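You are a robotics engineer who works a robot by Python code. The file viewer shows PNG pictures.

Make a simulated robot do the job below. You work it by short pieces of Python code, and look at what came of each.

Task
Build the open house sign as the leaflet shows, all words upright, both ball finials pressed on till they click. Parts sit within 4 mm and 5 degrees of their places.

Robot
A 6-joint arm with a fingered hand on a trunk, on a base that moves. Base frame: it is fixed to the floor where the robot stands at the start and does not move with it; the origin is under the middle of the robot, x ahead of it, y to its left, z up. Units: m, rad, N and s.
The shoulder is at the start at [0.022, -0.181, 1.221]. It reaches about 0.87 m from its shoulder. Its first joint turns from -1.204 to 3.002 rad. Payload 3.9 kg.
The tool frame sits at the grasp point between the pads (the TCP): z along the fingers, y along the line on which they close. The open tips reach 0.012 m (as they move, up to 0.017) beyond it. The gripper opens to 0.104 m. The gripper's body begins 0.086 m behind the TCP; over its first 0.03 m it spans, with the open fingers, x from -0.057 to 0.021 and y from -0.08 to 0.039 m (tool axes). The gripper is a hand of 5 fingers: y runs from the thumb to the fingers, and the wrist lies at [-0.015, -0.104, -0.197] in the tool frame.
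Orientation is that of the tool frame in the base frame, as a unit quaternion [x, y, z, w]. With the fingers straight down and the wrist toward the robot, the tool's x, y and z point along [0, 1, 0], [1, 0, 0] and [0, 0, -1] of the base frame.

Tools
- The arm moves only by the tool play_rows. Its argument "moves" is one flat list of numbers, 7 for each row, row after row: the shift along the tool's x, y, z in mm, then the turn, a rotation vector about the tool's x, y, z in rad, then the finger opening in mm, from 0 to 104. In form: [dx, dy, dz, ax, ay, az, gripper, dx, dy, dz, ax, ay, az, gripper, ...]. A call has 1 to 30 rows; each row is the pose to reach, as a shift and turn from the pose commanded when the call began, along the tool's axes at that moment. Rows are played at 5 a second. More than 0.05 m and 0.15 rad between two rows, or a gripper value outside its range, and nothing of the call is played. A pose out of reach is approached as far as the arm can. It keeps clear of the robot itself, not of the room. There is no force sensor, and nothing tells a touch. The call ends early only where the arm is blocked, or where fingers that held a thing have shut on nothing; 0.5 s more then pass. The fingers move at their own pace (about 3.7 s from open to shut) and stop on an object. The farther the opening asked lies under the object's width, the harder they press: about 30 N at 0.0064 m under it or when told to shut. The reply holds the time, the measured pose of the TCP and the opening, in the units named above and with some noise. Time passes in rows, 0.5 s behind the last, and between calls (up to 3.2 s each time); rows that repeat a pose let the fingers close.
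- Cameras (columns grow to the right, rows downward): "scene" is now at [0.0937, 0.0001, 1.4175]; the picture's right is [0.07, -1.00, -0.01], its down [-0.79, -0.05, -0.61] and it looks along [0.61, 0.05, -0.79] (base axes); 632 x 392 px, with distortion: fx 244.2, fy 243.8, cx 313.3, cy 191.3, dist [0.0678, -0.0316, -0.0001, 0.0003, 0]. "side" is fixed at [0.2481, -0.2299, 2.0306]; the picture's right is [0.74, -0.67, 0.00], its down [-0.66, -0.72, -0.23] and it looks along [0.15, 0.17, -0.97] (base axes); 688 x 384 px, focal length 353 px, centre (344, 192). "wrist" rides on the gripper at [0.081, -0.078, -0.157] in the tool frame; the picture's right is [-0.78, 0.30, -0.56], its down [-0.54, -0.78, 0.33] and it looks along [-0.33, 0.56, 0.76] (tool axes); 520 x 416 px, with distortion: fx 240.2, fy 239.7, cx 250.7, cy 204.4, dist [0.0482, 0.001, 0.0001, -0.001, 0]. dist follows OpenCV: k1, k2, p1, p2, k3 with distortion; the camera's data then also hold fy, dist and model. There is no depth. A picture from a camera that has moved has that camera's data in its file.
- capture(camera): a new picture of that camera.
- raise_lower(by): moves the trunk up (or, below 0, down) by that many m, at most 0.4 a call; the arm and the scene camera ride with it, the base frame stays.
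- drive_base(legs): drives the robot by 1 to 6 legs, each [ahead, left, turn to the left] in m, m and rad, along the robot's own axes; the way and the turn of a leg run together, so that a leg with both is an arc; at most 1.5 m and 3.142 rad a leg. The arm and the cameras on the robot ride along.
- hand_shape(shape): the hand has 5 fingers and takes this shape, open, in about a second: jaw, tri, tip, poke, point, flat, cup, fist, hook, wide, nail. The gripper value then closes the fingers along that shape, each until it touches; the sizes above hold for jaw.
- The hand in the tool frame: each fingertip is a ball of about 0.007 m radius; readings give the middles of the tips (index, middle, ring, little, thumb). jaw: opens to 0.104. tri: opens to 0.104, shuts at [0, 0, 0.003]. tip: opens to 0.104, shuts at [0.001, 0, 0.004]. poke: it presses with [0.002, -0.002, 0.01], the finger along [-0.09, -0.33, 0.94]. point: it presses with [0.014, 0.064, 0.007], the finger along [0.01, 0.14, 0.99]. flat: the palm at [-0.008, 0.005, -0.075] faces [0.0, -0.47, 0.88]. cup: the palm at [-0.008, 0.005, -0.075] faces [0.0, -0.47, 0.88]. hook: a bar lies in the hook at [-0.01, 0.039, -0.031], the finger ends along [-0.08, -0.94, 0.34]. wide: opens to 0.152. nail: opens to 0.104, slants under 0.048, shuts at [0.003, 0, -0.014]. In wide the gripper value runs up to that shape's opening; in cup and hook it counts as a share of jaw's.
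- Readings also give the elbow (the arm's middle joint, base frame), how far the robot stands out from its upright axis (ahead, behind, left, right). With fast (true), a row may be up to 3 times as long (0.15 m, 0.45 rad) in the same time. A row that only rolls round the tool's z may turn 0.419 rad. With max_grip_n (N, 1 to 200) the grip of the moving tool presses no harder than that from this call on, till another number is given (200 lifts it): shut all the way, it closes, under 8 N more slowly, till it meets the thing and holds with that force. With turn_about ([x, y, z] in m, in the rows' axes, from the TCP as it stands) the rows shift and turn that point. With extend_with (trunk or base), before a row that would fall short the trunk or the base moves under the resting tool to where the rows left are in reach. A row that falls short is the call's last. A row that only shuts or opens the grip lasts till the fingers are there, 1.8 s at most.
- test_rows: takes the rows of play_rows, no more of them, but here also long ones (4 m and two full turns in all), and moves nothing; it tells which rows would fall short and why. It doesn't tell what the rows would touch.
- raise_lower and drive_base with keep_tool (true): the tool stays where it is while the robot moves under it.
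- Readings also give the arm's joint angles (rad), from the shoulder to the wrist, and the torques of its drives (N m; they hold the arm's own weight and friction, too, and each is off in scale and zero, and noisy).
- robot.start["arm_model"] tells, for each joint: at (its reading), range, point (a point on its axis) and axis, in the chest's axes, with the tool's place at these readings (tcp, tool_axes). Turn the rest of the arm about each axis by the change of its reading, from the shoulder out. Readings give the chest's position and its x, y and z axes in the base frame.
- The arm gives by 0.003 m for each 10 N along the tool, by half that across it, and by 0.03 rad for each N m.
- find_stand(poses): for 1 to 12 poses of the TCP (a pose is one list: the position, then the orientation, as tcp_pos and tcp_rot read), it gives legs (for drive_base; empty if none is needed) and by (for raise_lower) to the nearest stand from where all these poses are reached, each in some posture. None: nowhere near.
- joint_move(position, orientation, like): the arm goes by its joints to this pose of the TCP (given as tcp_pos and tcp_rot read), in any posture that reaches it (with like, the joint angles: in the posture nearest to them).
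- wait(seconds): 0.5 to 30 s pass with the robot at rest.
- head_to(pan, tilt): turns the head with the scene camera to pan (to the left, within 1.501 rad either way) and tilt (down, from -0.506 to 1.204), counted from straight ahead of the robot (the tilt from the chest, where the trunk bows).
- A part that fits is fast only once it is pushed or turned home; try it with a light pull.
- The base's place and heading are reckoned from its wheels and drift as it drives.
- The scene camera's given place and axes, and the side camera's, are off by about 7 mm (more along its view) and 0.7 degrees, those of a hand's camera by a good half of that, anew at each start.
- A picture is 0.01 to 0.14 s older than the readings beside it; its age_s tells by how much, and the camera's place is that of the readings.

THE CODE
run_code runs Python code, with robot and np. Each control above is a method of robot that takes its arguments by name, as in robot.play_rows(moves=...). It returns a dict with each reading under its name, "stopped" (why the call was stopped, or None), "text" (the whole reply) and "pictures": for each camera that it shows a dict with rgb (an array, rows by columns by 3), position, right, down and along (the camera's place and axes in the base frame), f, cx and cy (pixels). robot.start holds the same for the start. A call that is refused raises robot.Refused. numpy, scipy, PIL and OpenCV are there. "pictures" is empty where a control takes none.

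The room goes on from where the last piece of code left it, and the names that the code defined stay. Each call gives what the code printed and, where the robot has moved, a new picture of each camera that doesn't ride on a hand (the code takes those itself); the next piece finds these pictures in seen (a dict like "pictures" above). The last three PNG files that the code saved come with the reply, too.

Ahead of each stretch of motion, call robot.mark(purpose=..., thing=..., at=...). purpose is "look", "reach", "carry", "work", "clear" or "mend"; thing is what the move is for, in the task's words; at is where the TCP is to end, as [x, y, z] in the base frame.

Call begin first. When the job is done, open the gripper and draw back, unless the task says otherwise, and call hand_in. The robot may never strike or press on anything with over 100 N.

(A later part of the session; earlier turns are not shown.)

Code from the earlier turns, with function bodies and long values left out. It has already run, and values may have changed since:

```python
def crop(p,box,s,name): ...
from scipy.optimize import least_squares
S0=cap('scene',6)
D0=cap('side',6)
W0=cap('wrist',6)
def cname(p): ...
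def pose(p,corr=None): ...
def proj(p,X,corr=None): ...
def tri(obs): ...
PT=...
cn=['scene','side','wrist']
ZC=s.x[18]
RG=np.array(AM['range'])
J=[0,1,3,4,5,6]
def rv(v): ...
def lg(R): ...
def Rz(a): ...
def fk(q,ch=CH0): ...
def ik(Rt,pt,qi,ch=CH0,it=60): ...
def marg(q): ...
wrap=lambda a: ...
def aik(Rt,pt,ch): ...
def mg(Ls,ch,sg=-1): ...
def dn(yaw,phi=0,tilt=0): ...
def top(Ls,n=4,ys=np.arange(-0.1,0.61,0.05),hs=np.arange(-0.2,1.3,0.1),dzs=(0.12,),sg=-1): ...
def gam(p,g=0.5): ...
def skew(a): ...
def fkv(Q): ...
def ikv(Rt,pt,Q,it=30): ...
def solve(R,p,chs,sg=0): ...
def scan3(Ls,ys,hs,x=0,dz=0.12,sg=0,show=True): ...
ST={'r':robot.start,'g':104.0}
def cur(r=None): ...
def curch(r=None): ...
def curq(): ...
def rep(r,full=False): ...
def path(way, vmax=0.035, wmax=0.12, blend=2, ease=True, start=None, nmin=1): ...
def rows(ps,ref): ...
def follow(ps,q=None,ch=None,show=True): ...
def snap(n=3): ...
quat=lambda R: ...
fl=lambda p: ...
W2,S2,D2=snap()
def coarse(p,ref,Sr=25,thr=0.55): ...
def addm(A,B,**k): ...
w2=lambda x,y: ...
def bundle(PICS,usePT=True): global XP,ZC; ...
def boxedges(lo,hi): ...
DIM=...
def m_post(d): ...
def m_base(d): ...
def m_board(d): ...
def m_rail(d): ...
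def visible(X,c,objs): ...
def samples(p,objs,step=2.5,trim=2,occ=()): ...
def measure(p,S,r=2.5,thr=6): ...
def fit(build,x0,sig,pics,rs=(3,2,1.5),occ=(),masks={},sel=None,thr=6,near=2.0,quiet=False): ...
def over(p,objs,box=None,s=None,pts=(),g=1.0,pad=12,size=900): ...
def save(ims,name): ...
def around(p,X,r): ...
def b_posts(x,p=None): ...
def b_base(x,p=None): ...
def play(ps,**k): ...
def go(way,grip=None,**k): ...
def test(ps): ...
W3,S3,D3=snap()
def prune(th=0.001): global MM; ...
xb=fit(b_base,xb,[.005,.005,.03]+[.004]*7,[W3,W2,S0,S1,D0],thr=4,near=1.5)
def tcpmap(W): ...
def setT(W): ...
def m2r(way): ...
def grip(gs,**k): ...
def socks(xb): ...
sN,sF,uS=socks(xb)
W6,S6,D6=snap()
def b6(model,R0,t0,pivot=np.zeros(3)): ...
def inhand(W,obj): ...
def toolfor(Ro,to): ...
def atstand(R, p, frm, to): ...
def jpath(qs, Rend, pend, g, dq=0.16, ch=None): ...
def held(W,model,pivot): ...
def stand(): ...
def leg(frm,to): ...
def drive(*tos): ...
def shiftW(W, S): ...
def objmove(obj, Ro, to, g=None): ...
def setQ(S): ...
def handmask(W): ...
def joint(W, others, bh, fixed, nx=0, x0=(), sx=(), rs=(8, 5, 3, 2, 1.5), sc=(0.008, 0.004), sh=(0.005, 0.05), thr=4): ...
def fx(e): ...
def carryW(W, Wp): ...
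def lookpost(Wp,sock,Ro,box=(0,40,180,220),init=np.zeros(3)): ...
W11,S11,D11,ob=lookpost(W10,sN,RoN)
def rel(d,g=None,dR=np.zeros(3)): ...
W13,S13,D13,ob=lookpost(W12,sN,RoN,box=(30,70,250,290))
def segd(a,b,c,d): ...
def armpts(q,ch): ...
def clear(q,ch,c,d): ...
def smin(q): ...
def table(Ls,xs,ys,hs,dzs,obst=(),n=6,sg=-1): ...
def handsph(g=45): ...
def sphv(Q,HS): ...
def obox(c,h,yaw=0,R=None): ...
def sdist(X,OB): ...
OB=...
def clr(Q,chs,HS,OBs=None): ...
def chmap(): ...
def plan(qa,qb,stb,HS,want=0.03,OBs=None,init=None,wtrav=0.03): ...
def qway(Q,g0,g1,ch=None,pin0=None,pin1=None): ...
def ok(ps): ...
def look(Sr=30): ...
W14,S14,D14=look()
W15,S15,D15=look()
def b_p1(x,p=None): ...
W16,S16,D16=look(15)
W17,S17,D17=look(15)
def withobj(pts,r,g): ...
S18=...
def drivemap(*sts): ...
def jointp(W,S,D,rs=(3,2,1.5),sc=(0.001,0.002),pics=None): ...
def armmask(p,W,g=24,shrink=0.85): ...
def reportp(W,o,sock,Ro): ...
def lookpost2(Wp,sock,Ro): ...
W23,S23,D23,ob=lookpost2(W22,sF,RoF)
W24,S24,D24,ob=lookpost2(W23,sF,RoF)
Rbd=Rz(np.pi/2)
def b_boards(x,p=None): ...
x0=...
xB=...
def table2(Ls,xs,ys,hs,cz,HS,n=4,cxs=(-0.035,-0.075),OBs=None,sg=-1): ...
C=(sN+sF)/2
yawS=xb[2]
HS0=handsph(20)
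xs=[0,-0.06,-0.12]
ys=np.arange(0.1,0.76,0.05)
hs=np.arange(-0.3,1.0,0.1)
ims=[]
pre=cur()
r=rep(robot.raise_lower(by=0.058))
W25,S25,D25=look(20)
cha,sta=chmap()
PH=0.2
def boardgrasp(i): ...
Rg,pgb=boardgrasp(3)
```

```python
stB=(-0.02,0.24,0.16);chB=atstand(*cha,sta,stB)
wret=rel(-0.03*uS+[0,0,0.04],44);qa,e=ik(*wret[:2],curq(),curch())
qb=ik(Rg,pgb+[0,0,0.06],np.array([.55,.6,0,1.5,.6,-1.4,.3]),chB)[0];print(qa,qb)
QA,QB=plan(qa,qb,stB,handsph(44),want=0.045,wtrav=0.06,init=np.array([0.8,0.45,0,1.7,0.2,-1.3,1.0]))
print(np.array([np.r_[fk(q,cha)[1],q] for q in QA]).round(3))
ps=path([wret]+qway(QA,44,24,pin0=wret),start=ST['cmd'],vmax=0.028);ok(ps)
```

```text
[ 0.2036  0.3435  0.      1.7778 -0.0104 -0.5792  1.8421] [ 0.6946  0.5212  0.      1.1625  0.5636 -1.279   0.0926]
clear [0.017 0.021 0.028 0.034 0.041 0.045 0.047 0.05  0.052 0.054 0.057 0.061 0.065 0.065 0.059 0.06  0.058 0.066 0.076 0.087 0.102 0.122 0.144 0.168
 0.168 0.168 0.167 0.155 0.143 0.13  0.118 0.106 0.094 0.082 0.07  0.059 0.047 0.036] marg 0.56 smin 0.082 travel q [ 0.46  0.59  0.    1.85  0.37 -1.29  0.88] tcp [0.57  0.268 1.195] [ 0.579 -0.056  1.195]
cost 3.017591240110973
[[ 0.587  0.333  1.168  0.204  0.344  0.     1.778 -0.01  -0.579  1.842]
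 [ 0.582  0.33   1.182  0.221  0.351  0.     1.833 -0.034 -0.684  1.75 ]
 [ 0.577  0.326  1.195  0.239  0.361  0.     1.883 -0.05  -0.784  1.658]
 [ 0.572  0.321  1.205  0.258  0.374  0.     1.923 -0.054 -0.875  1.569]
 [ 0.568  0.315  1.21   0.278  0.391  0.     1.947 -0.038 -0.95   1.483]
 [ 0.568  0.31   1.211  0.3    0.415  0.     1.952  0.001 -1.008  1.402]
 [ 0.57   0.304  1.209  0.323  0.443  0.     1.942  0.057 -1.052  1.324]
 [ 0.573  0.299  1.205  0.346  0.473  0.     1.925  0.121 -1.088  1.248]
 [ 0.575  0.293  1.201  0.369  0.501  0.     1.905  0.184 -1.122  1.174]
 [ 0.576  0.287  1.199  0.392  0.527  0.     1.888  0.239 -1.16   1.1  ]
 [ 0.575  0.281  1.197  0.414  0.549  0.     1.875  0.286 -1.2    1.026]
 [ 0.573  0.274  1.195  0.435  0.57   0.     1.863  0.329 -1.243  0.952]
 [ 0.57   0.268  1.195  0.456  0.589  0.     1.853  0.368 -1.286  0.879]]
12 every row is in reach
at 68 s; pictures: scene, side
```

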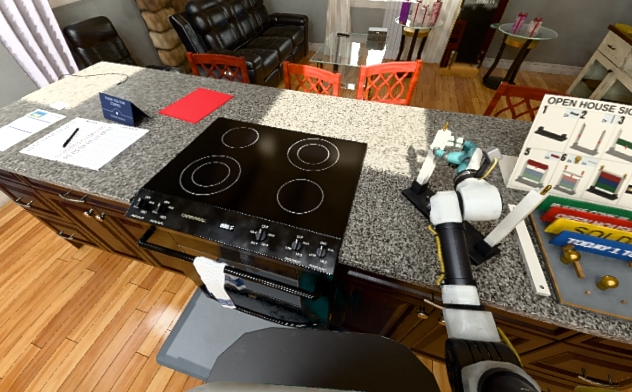

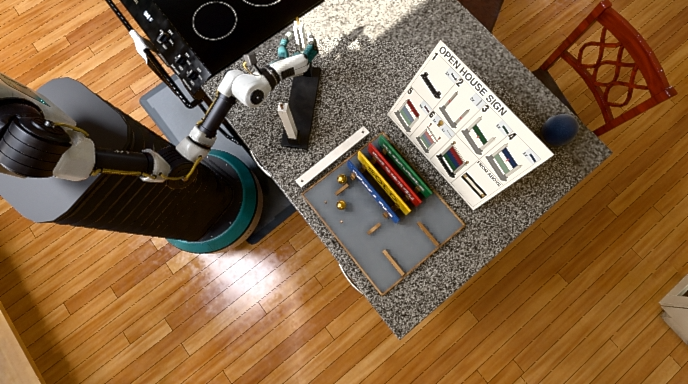

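```python
robot.mark(purpose='reach',thing='green board PLEASE COME IN',at=fl(pgb))
play(ps)
W26,S26,D26=look(20)
def driveclear(st,HS):
    cha,sta=chmap();chs=[atstand(*cha,sta,sta+(np.array(st)-sta)*f) for f in np.linspace(0,1,16)]
    c=clr(np.tile(curq(),(16,1)),chs,HS);print('drive clear',c.min(1).round(3));return c.min()
if driveclear(stB,handsph(24))>0.045:
    drivemap(stB)
    W27,S27,D27=look();print(chmap()[1])
    coarse(W26,D0,12);coarse(W27,D0,12)
    crop(W26,(0,0,520,416),2,'a.png');crop(W27,(0,0,520,416),2,'b.png')
```

```text
t 71.1 stop None tcp [0.5737, 0.248, 1.1954] w 0.0226 q [0.476, 0.564, 0.0, 1.854, 0.347, -1.312, 0.862] tq [14.58, 7.08, 1.01, 4.86, -0.95, 1.0, -0.13] base [-0.0226, 0.5522, 0.145]
  off mm [2.2 1.2 1.6] mrad [0. 4. 0.]
scene 77 [-0.0057  0.0116  0.0011 -0.0022 -0.0113 -0.0131] 0.03494588471195925
scene 305 [-0.0014 -0.0011 -0.0004  0.0019 -0.0013 -0.0005] 0.03360889114156862
drive clear [0.065 0.066 0.063 0.06  0.058 0.061 0.068 0.078 0.086 0.096 0.108 0.122 0.138 0.155 0.166 0.165]
t 74.8 stop None tcp [0.5732, -0.0767, 1.1944] w 0.0226 q [0.478, 0.475, 0.0, 2.005, 0.246, -1.449, 0.855] tq [14.29, 5.86, 0.96, 4.96, -0.79, 0.92, -0.09] base [-0.0196, 0.2391, 0.136]
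chest [-0.068, 0.1831, 1.3468] lag [0.7381 6.2457 1.    ]
scene 295 [ 0.0028  0.006   0.0002 -0.001  -0.0174 -0.019 ] 0.04523655663729187
scene 362 [-0.0001  0.     -0.0001  0.0001  0.     -0.0001] 0.03122348265995356
[-0.018   0.2441  0.1618]
wrist 173 [-0.0005 -0.0005 -0.001  -0.0012 -0.0005  0.0005] 0.059014469128797487
wrist 94 [-0.0006  0.0011  0.      0.001   0.0003 -0.0005] 0.053961869192050926
at 75 s; pictures: scene, side, a.png, b.png
```

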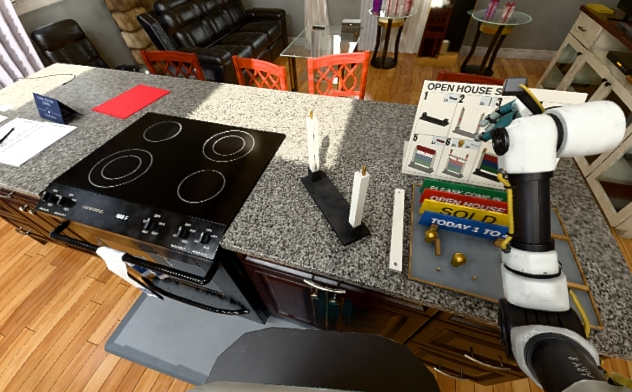

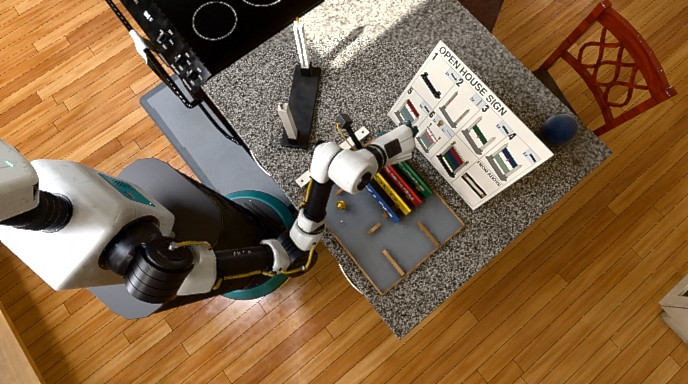

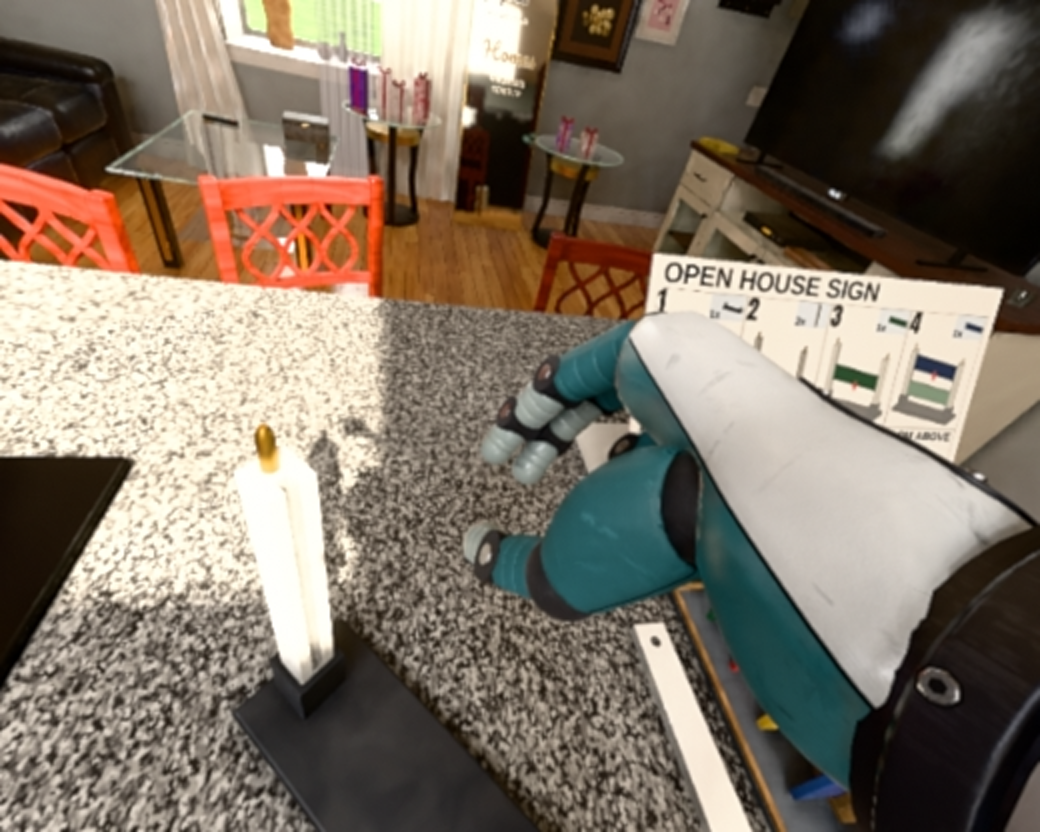

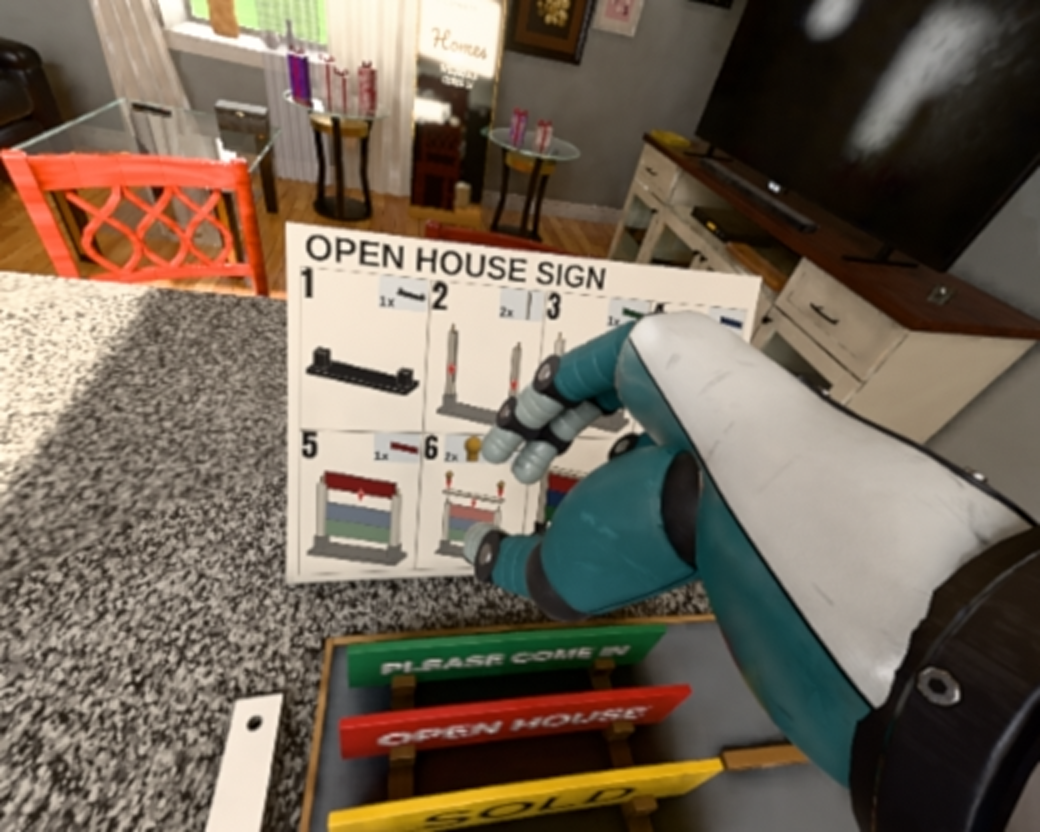

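```python
setT(W27)
ps=path(m2r([(Rg,pgb+[0,0,0.065],22),(Rg,pgb+[0,0,0.034],22)]),start=ST['cmd'],vmax=0.028)
follow(ps+m2r([(Rg,pgb,22)]),show=False)
def lookboards(Wp,keep,ref):
    W,S,D=look(20);carryW(W,Wp);coarse(W,ref,10)
    Rw,tw=pose(W);piv=tcpmap(W)[1]
    def b(x,p=None):
        Q=rv(x[3:6]);return [(m,Q.T@R,Q.T@(t-piv-x[:3])+piv) for i,(m,R,t) in enumerate(b_boards(xB)) if i in keep]
    x=fit(b,np.zeros(6),[.001]*3+[.002]*3,[W],masks={id(W):handmask(W)});print(x)
    Q=rv(x[3:]);W['fit']=(Q@Rw,Q@(tw-piv)+piv+x[:3]);R,t=tcpmap(W);tips=np.array(ST['r']['fingertips'])[[0,1,4]]@R.T+t
    save([over(W,b(np.zeros(6)),(0,0,520,416),s=2,pts=tips)],'a.png');setT(W);print(ST['r']['fingertips']);return W,S,D
if ok(ps+m2r([(Rg,pgb,22)])):
    play(ps);W28,S28,D28=lookboards(W27,(0,1,2,3),D0);print(tcpmap(W28)[1]-pgb)
```

```text
tcp in map [ 0.5809 -0.0542  1.1936] cmd-map mm [ -7.  -16.3   1.8] mrad [ -0.2  -0.1 -29.1]
rows 10 max err 0.0002 min margin 0.55 max dq 0.11 [ 0.53  0.47  0.    1.35  0.48 -1.25  0.19]
10 every row is in reach
t 77.7 stop None tcp [0.5984, -0.1344, 1.0185] w 0.0216 q [0.555, 0.501, 0.0, 1.424, 0.492, -1.344, 0.218] tq [15.3, 6.76, 1.01, 6.35, -0.79, 0.78, -0.05] base [-0.0196, 0.2391, 0.136]
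  off mm [-2.3 -6.8  0.1] mrad [-7.  2. -2.]
scene 110 [ 0.0028  0.0062  0.0003 -0.0011 -0.0173 -0.0189] 0.030907859560116435
scene 361 [-0.0001  0.     -0.0001  0.0002  0.     -0.0002] 0.031697314838311286
wrist 27 [-0.0009  0.0002 -0.0011 -0.     -0.0006  0.0004] 0.055496624283193796
wrist 726 res 0.12; sd [0.03 0.18 0.09 1.14 0.49 0.24]
[-0.0004 -0.0011  0.0004  0.0019 -0.0008 -0.0002]
tcp in map [ 0.6079 -0.114   1.0179] cmd-map mm [ -7.2 -13.6   0.5] mrad [  3.8  -0.3 -21.6]
[[0.0097, 0.0178, 0.0039], [-0.0091, 0.0178, 0.0041], [-0.0246, -0.0068, -0.0553], [-0.0367, -0.0084, -0.0608], [-0.0004, -0.0203, 0.0034]]
[-0.0014 -0.0035  0.0353]
at 78 s; pictures: scene, side, a.png
```

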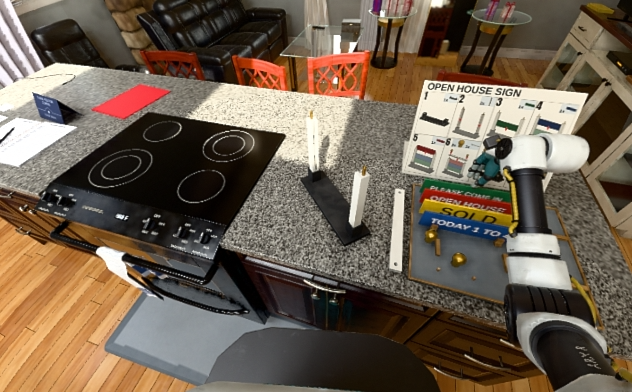

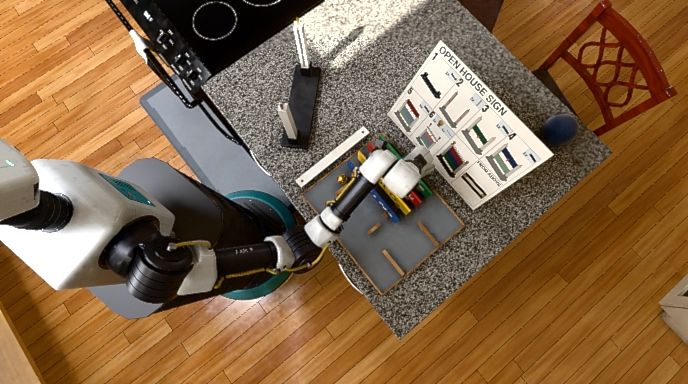

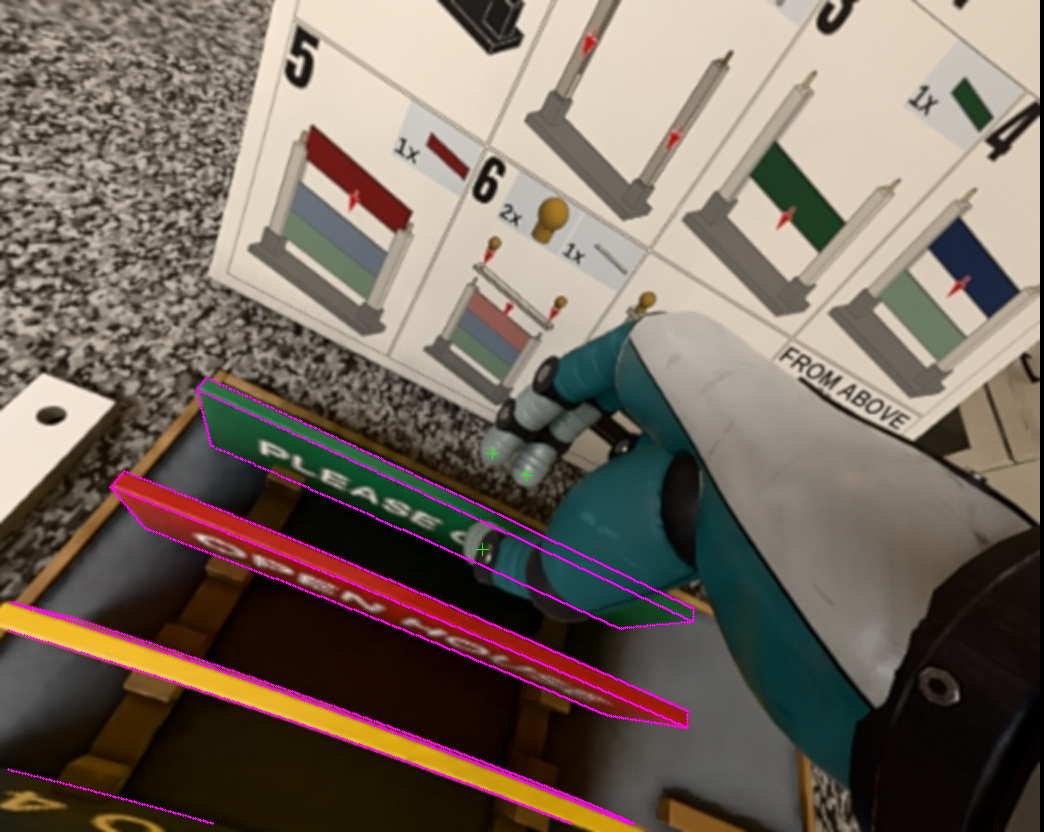

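```python
def drivemap(*sts):
    sta=chmap()[1];legs=[];f=sta
    for to in sts: legs.append(leg(np.array(f),to));f=to
    r=robot.drive_base(legs=legs);rep(r)
    if r['stopped']: print(r['text'])
    ST['cmd']=cur();print('chest',r['chest position'])
go(m2r([(Rg,pgb+[0.0005,0,0.02],22),(Rg,pgb+[0.0005,0,0],19)]),vmax=0.011)
if np.linalg.norm(cur()[1]-ST['cmd'][1]-[-.0023,-.0068,0])<0.003:
    grip([0],max_grip_n=25)
    robot.mark(purpose='carry',thing='green board PLEASE COME IN',at=[float(C[0]),float(C[1]),1.03])
    go([rel([0,0,0.085])],vmax=0.014)
W29,S29,D29=look(20);carryW(W29,W28);coarse(W29,D0,10)
_,R,t=b_boards(xB)[3];ST['in']=(Rg.T@R,Rg.T@(t-pgb))
b=held(W29,m_board(DIM),[0,0,-0.012]);x=fit(b,np.zeros(6),[.002]*3+[.05]*3,[W29,S29,D29],rs=(8,5,3,2,1.5),masks={id(W29):handmask(W29),id(S29):armmask(S29,W29),id(D29):armmask(D29,W29)});print(x,inhand(W29,b(x)[0]))
save([over(W29,b(x),(40,110,380,360),size=1100),over(S29,b(x),size=600)],'a.png')
```

```text
t 79.1 stop None tcp [0.6003, -0.1311, 0.9834] w 0.0181 q [0.529, 0.473, 0.0, 1.358, 0.478, -1.255, 0.185] tq [15.44, 6.89, 1.04, 6.73, -0.78, 0.76, -0.05] base [-0.0196, 0.2391, 0.136]
  off mm [-2.4 -7.1  0.3] mrad [-8. -1. -6.]
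t 81.2 stop None tcp [0.5999, -0.1315, 0.9838] w 0.0 q [0.525, 0.476, 0.0, 1.365, 0.483, -1.253, 0.188] tq [14.8, 7.72, 0.99, 6.58, -0.81, 0.33, -0.09] base [-0.0195, 0.2391, 0.136]
  off mm [-2.8 -7.5  0.7] mrad [-5. -4. -6.]
[[0.0065, 0.006, 0.0049], [-0.0104, 0.0056, 0.0042], [-0.0252, -0.0055, -0.0636], [-0.036, -0.0069, -0.0688], [-0.0011, -0.0087, 0.0031]]
t 83.9 stop None tcp [0.6009, -0.1315, 1.0681] w 0.0 q [0.627, 0.513, 0.0, 1.48, 0.503, -1.461, 0.239] tq [15.69, 6.99, 1.04, 6.36, -0.6, 0.85, -0.06] base [-0.0196, 0.2391, 0.136]
  off mm [-1.8 -7.5 -0. ] mrad [-5. -1. -5.]
scene 108 [ 0.0019  0.0061 -0.0002  0.0002 -0.0171 -0.019 ] 0.030389228248353106
scene 356 [ 0.0007 -0.      0.0004 -0.0011 -0.0003 -0.    ] 0.030982170849327417
wrist 57 [ 0.0001  0.001   0.     -0.0021  0.0011 -0.0021] 0.06399191857656206
wrist 162 res 0.33; scene 20 res 1.19; side 44 res 0.58; sd [0.31 0.54 0.61 6.77 3.39 2.86]
[-0.0038 -0.0027  0.0144  0.0708 -0.0218  0.0399] (array([[ 0.991 , -0.0425,  0.127 ],
       [-0.0404, -0.999 , -0.0186],
       [ 0.1277,  0.0133, -0.9917]]), array([ 0.0011, -0.0038, -0.0246]))
at 84 s; pictures: scene, side, a.png
```

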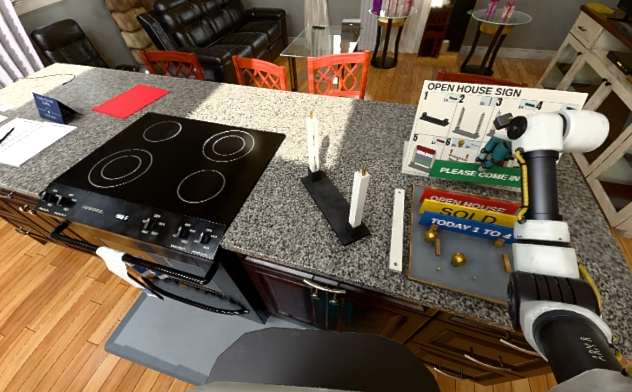

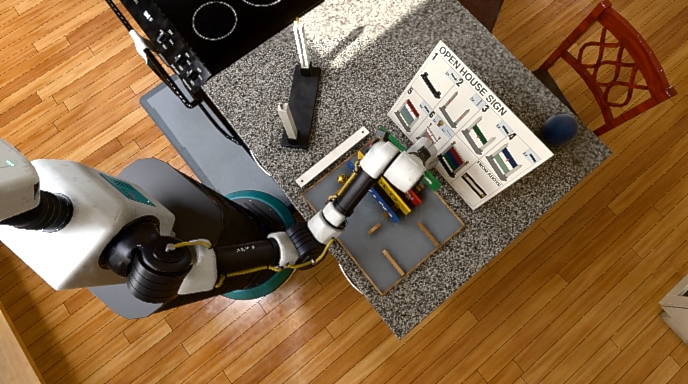

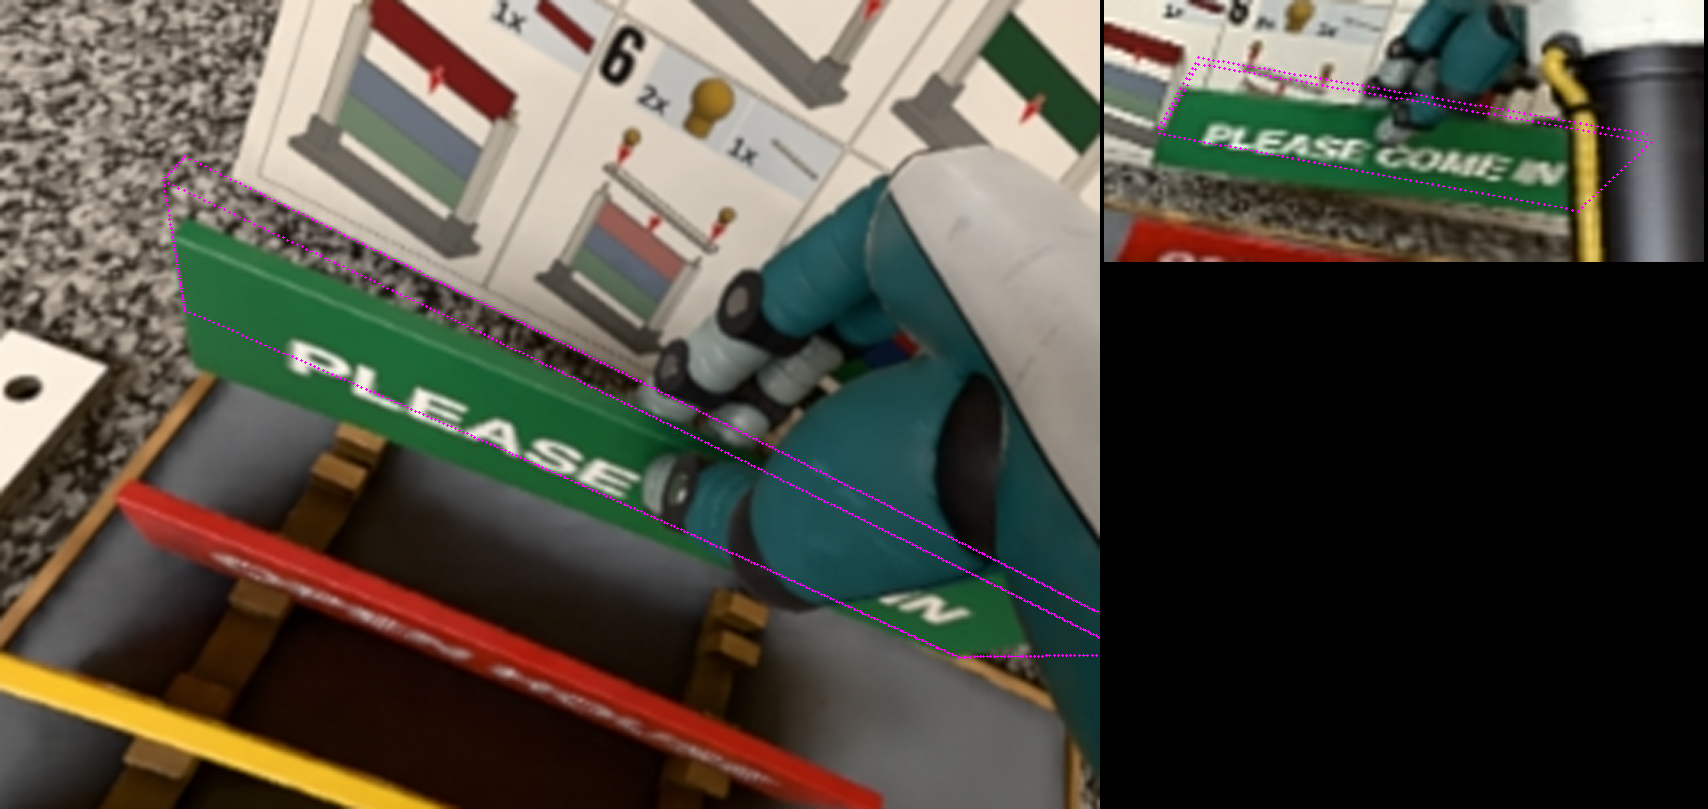

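```python
def pnp(b,obs,sig):
    def f(x):
        _,R,t=b(x)[0];return np.r_[x/np.array(sig),np.concatenate([proj(p,t+R@np.array(X))[0]-uv for p,X,uv in obs])/0.7]
    s=least_squares(f,np.zeros(6),x_scale=sig);print(s.x,s.fun[6:].round(1));return s.x
L2,T2,H=DIM['BL']/2,0.003,DIM['BH'];cw=lambda u,v:np.array([40,110])+np.array([u,v])/3.235
x=pnp(b,[(W29,(L2,-T2,0),cw(185,218)),(W29,(L2,T2,0),cw(170,240)),(W29,(L2,T2,-H),cw(192,367)),(W29,(-L2,T2,-H),cw(957,657))],[.002]*3+[.2]*3)
inhand(W29,b(x)[0])
def mk(W,S,D,g=6): return {id(W):handmask(W),id(S):armmask(S,W,g),id(D):armmask(D,W,g)}
b=held(W29,m_board(DIM),[0,0,-0.012]);x=fit(b,np.zeros(6),[.002]*3+[.05]*3,[W29,S29,D29],rs=(3,3,2,1.5),masks=mk(W29,S29,D29));print(x,inhand(W29,b(x)[0]),lg(b(x)[0][1]@b_boards(xB)[3][1].T))
save([over(W29,b(x),(40,110,380,360),size=1000),over(S29,b(x),size=450),over(D29,b(x),size=450)],'a.png')
```

```text
[-0.0012 -0.0012  0.0002 -0.0077  0.0726  0.0654] [ 0.6 -0.  -0.9 -0.4  0.5  0.4 -0.3 -0.1]
wrist 186 res 0.13; scene 39 res 0.26; side 24 res 0.24; sd [0.17 0.33 0.37 4.32 1.81 1.62]
[-0.0004 -0.0012 -0.0003  0.015  -0.0056  0.0013] (array([[ 0.9788, -0.0534,  0.1979],
       [-0.0671, -0.9957,  0.0634],
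       [ 0.1937, -0.0753, -0.9782]]), array([-0.0005, -0.0007, -0.0102])) [0.0055 0.0658 0.0668]
at 84 s; pictures: a.png
```

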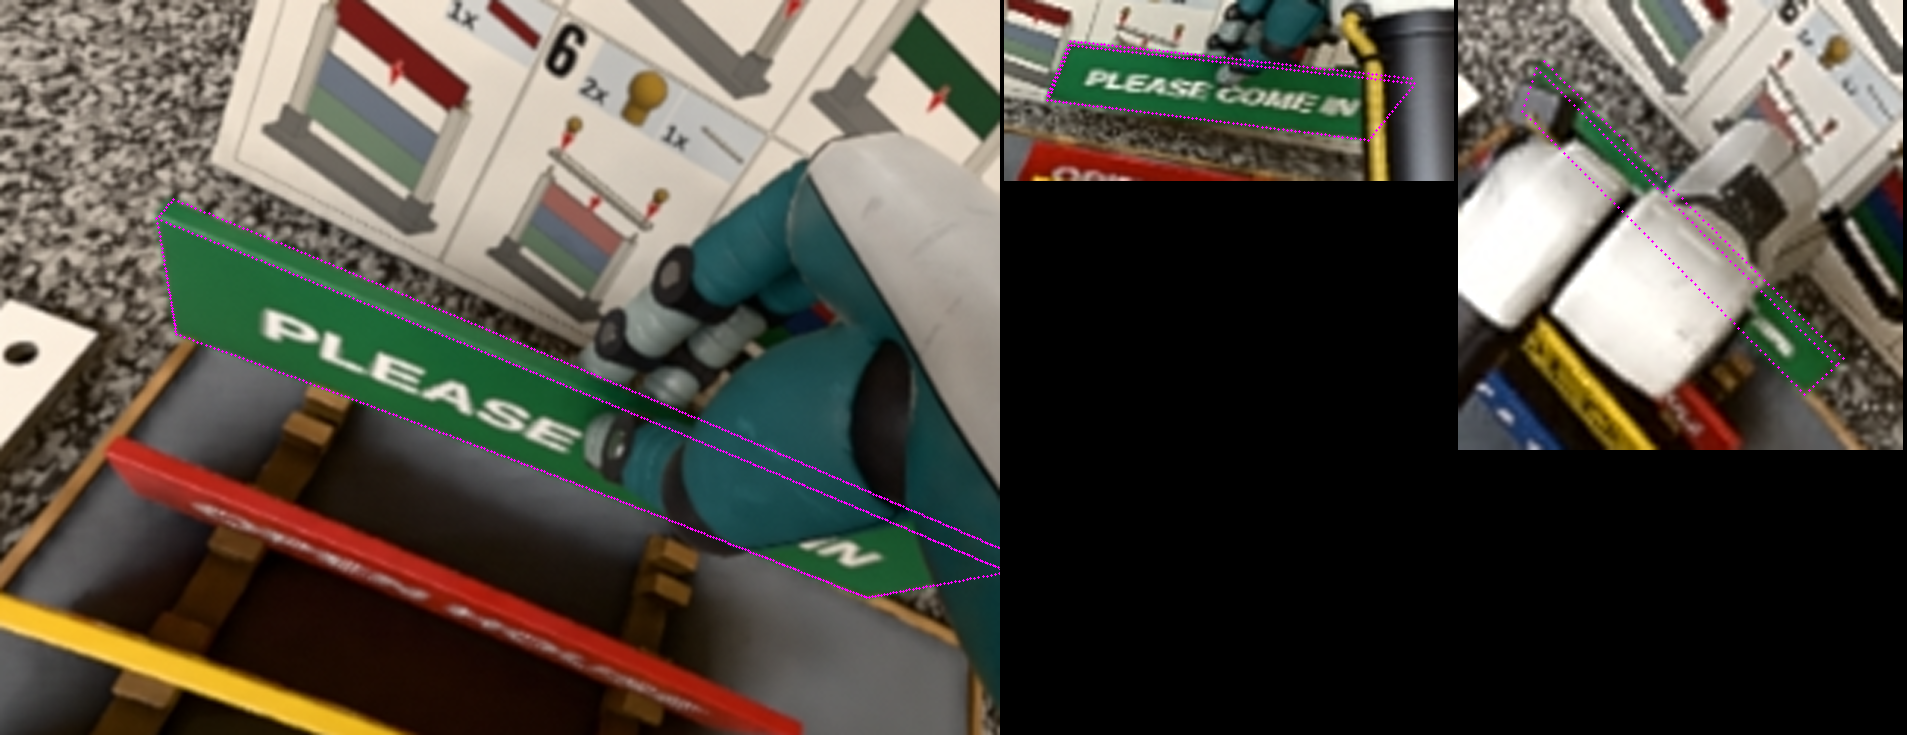

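```python
def b_st(x,p=None):
    # both posts: lean about u, n, twist, height; then base shift
    Rb=Rz(xb[2]+x[10]);c=np.array([xb[0]+x[8],xb[1]+x[9],ZC+0.06]);o=[]
    d=0 if p is None else x[11+cn.index(cname(p))]
    for k,s in enumerate((-1,1)):
        R=Rb@rv(x[4*k:4*k+3])@Rz(np.pi*k);dd=d*(1 if k else 0.3)
        o.append((m_post(dict(DIM,pw=DIM['pw']+dd,pd=DIM['pd']+dd,pl=DIM['pl']+dd/2,sw=DIM['sw']-dd)),R,c+s*0.125*Rb[:,0]+[0,0,-0.0225+x[4*k+3]]-0.0225*R[:,2]))
    return o+b_base(np.r_[xb[:3]+x[8:11],xb[3:]])
sigS=[.01,.01,.01,.002]*2+[.001,.001,.003]+[.001]*3
def tops(xs): return [t+R[:,2]*DIM['pl'] for _,R,t in b_st(xs)[:2]]
xs_=fit(b_st,np.zeros(14),sigS,[W26,S27,D27,S29,D29],masks={id(W26):handmask(W26)},thr=4);print(xs_*1000)
print([Rz(xb[2]).T@(t-C) for t in tops(xs_)])
save([over(W26,b_st(xs_),size=800),over(S27,b_st(xs_),size=800),over(D27,b_st(xs_),size=800)],'a.png')
ZT=ZC+0.015+DIM['pl'];print(ZT)
HSb=withobj([[u,0,z] for u in np.linspace(-0.112,0.112,9) for z in (-0.008,-0.052)],0.011,6)
RoB=Rz(xb[2]);setT(W29)
Ls=[toolfor(RoB,[C[0],C[1],z+H]) for z in (ZT+0.04,1.1,0.982)]
table2(Ls,[-0.08,-0.11,-0.14,-0.17],np.arange(0.5,0.71,0.05),np.arange(-0.1,0.45,0.05),1.347,HS0,n=8)
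```

```text
wrist 281 res 0.25; scene 193 res 0.17; side 138 res 0.15; scene 197 res 0.22; side 139 res 0.15; sd [1.43 1.33 7.28 0.47 0.89 1.72 6.77 0.49 0.1  0.08 0.76 0.27 0.3  0.12]
[ 2.0467 -0.3368 17.8863  1.0184  1.5655 -0.4888 -1.6696  1.663  -0.0531  0.598  -0.5823  0.9683  1.4428  0.0438]
[array([-0.1247,  0.0001,  0.1905]), array([0.1252, 0.0001, 0.1912])]
1.1678380735560798
tcp in map [ 0.6097 -0.1095  1.068 ] cmd-map mm [ -7.1 -14.5   0.1] mrad [  5.4   0.3 -21.1]
  0.35 [-0.17  0.7   0.25] m0.35 s0.082 c0.037| m0.36 s0.066 c0.037| [ 1.09  0.56  0.    1.16 -0.1  -1.66  0.8 ]
  0.35 [-0.14  0.7   0.1 ] m0.35 s0.093 c0.037| m0.36 s0.070 c0.037| [ 1.12  0.37  0.    1.16 -0.19 -1.66  0.75]
  0.32 [-0.17  0.65  0.2 ] m0.32 s0.093 c0.037| m0.36 s0.071 c0.037| [ 1.12  0.38  0.    1.16 -0.23 -1.68  0.81]
  0.32 [-0.17  0.6   0.15] m0.32 s0.099 c0.037| m0.32 s0.070 c0.037| [ 1.15  0.21  0.    1.14 -0.35 -1.69  0.84]
  0.32 [-0.14  0.65  0.05] m0.33 s0.101 c0.037| m0.32 s0.073 c0.037| [ 1.14  0.2   0.    1.17 -0.31 -1.68  0.77]
  0.32 [-0.17  0.7   0.3 ] m0.32 s0.078 c0.037| m0.45 s0.070 c0.037| [ 1.03  0.64  0.    1.22 -0.04 -1.69  0.83]
  0.31 [-0.11  0.7   0.  ] m0.31 s0.102 c0.037| m0.36 s0.081 c0.037| [ 1.11  0.25  0.    1.23 -0.22 -1.69  0.71]
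  0.31 [-0.14  0.7   0.15] m0.31 s0.092 c0.037| m0.45 s0.077 c0.037| [ 1.08  0.44  0.    1.23 -0.14 -1.7   0.77]
at 84 s; pictures: a.png
```

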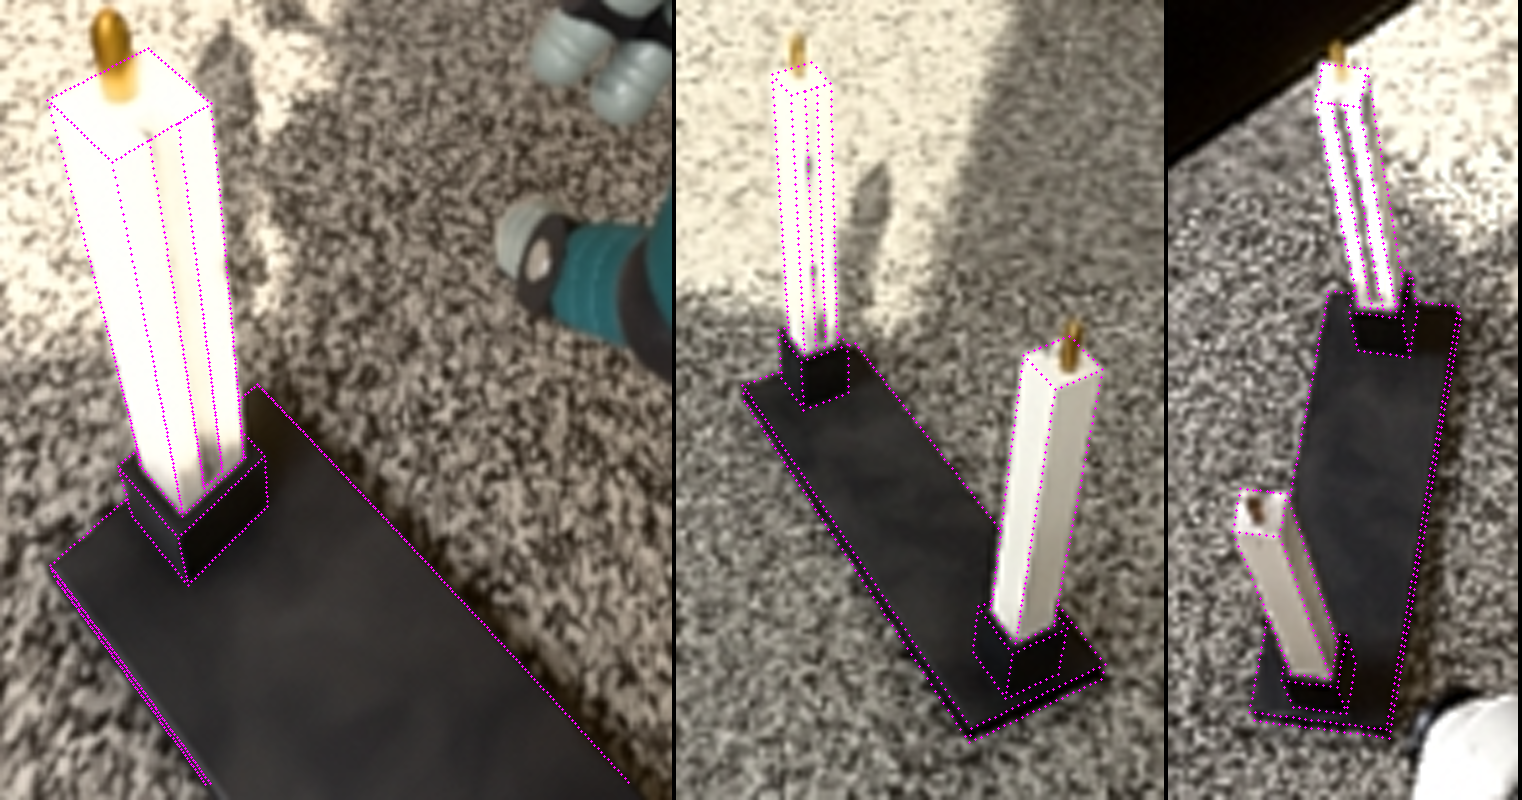

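```python
ZT=1.169;stS=(-0.14,0.66,0.12);QS=np.array([1.12,0.3,0,1.16,-0.25,-1.67,0.77])
def carryplan(tg,HS,st,seed,init=None):
    cha,sta=chmap();qb=ik(*tg,seed,atstand(*cha,sta,st))[0];print(qb)
    QA,QB=plan(curq(),qb,st,HS,want=0.04,wtrav=0.04,init=qb if init is None else init);return QA,QB
# hold the board in its final pose on the robot, only higher, for the drive
cha,sta=chmap()
Rt,pt=atstand(*toolfor(RoB,[C[0],C[1],ZT+0.065+H]),stS,sta);print(pt)
ps=path(m2r([(Rt,pt,0)]),start=ST['cmd'],vmax=0.03,wmax=0.1)
def pathclear(ps,HS,OBs=None):
    q=curq();Q=[]
    for R,p,g in ps: q=ik(R,p,q,curch())[0];Q.append(q)
    c=clr(np.array(Q),[chmap()[0]]*len(Q),HS,OBs);print('path clear',c.min(1).round(3),'marg %.2f'%min(marg(q) for q in Q),q.round(2));return c.min()
pathclear(ps,HSb);ok(ps)
```

```text
[ 0.6574 -0.1081  1.2837]
path clear [0.031 0.051 0.077 0.103 0.115 0.113 0.113 0.112 0.112 0.112] marg 0.29 [ 1.21  0.2   0.    1.12 -0.38 -1.71  0.77]
10 every row is in reach
at 84 s; pictures: scene, side
```

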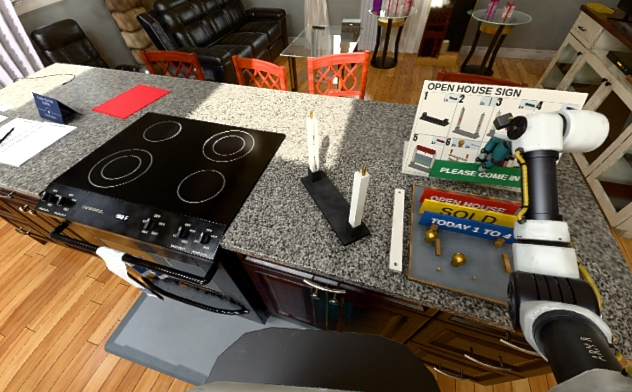

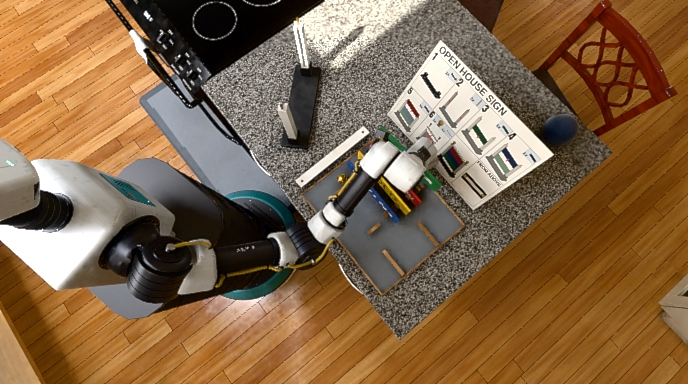

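```python
play(ps)
W30,S30,D30=look(20)
if driveclear(stS,HSb)>0.03:
    drivemap(stS)
    W31,S31,D31=look(35);print(chmap()[1]);coarse(W31,D0,12);coarse(W31,W26,5)
    b=held(W31,m_board(DIM),[0,0,-0.012]);x=fit(b,np.zeros(6),[.001]*3+[.05]*3,[W31,S31,D31],rs=(5,3,2,1.5),masks=mk(W31,S31,D31));print(x,inhand(W31,b(x)[0]))
    o=b(x)+b_st(xs_)
    save([over(W31,o,(0,0,520,416),s=2.5)],'a.png');save([over(S31,o,size=800),over(D31,o,size=800)],'b.png')
```

```text
t 86.9 stop None tcp [0.6498, -0.1293, 1.2838] w 0.0 q [1.208, 0.199, 0.0, 1.126, -0.387, -1.721, 0.759] tq [21.28, 1.13, 1.09, 5.34, -0.91, 0.78, -0.03] base [-0.0196, 0.2391, 0.136]
  off mm [-0.6 -4.6  0. ] mrad [-8.  4.  2.]
scene 112 [ 0.0021  0.0062 -0.0002 -0.     -0.0171 -0.0191] 0.03371180272121421
scene 359 [ 0.0005 -0.0001  0.0004 -0.0008 -0.0003  0.    ] 0.03229853251654902
drive clear [0.115 0.12  0.103 0.089 0.079 0.071 0.068 0.07  0.078 0.09  0.105 0.093 0.072 0.053 0.041 0.039]
t 90.3 stop None tcp [0.5229, 0.2443, 1.2816] w 0.0 q [1.192, 0.339, 0.0, 1.086, -0.229, -1.669, 0.754] tq [20.58, 3.22, 0.96, 5.57, -0.93, 0.83, -0.06] base [-0.1288, 0.6412, 0.088]
chest [-0.1717, 0.6607, 1.3468]
scene 77 [-0.013   0.0138  0.0015 -0.0027 -0.0227 -0.0262] 0.03797215294007117
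scene 254 [-0.0025 -0.0007 -0.0009  0.003  -0.0007 -0.0009] 0.03497263790272598
[-0.1429  0.6527  0.1239]
wrist 150 [-0.0009  0.0009 -0.0016  0.0003 -0.0013  0.0002] 0.04953040125064945
wrist 82 [ 0.0001  0.0004  0.0002  0.0001  0.0007 -0.0003] 0.03604507350216579
wrist 183 res 0.16; scene 41 res 0.10; side 53 res 0.14; sd [0.15 0.09 0.17 1.34 2.02 0.98]
[ 0.001   0.001  -0.0003  0.0076  0.0039  0.0142] (array([[ 0.9783, -0.0657,  0.1966],
       [-0.0812, -0.9941,  0.0717],
       [ 0.1908, -0.0861, -0.9779]]), array([ 0.0008, -0.0008, -0.0096]))
at 90 s; pictures: scene, side, a.png, b.png
```

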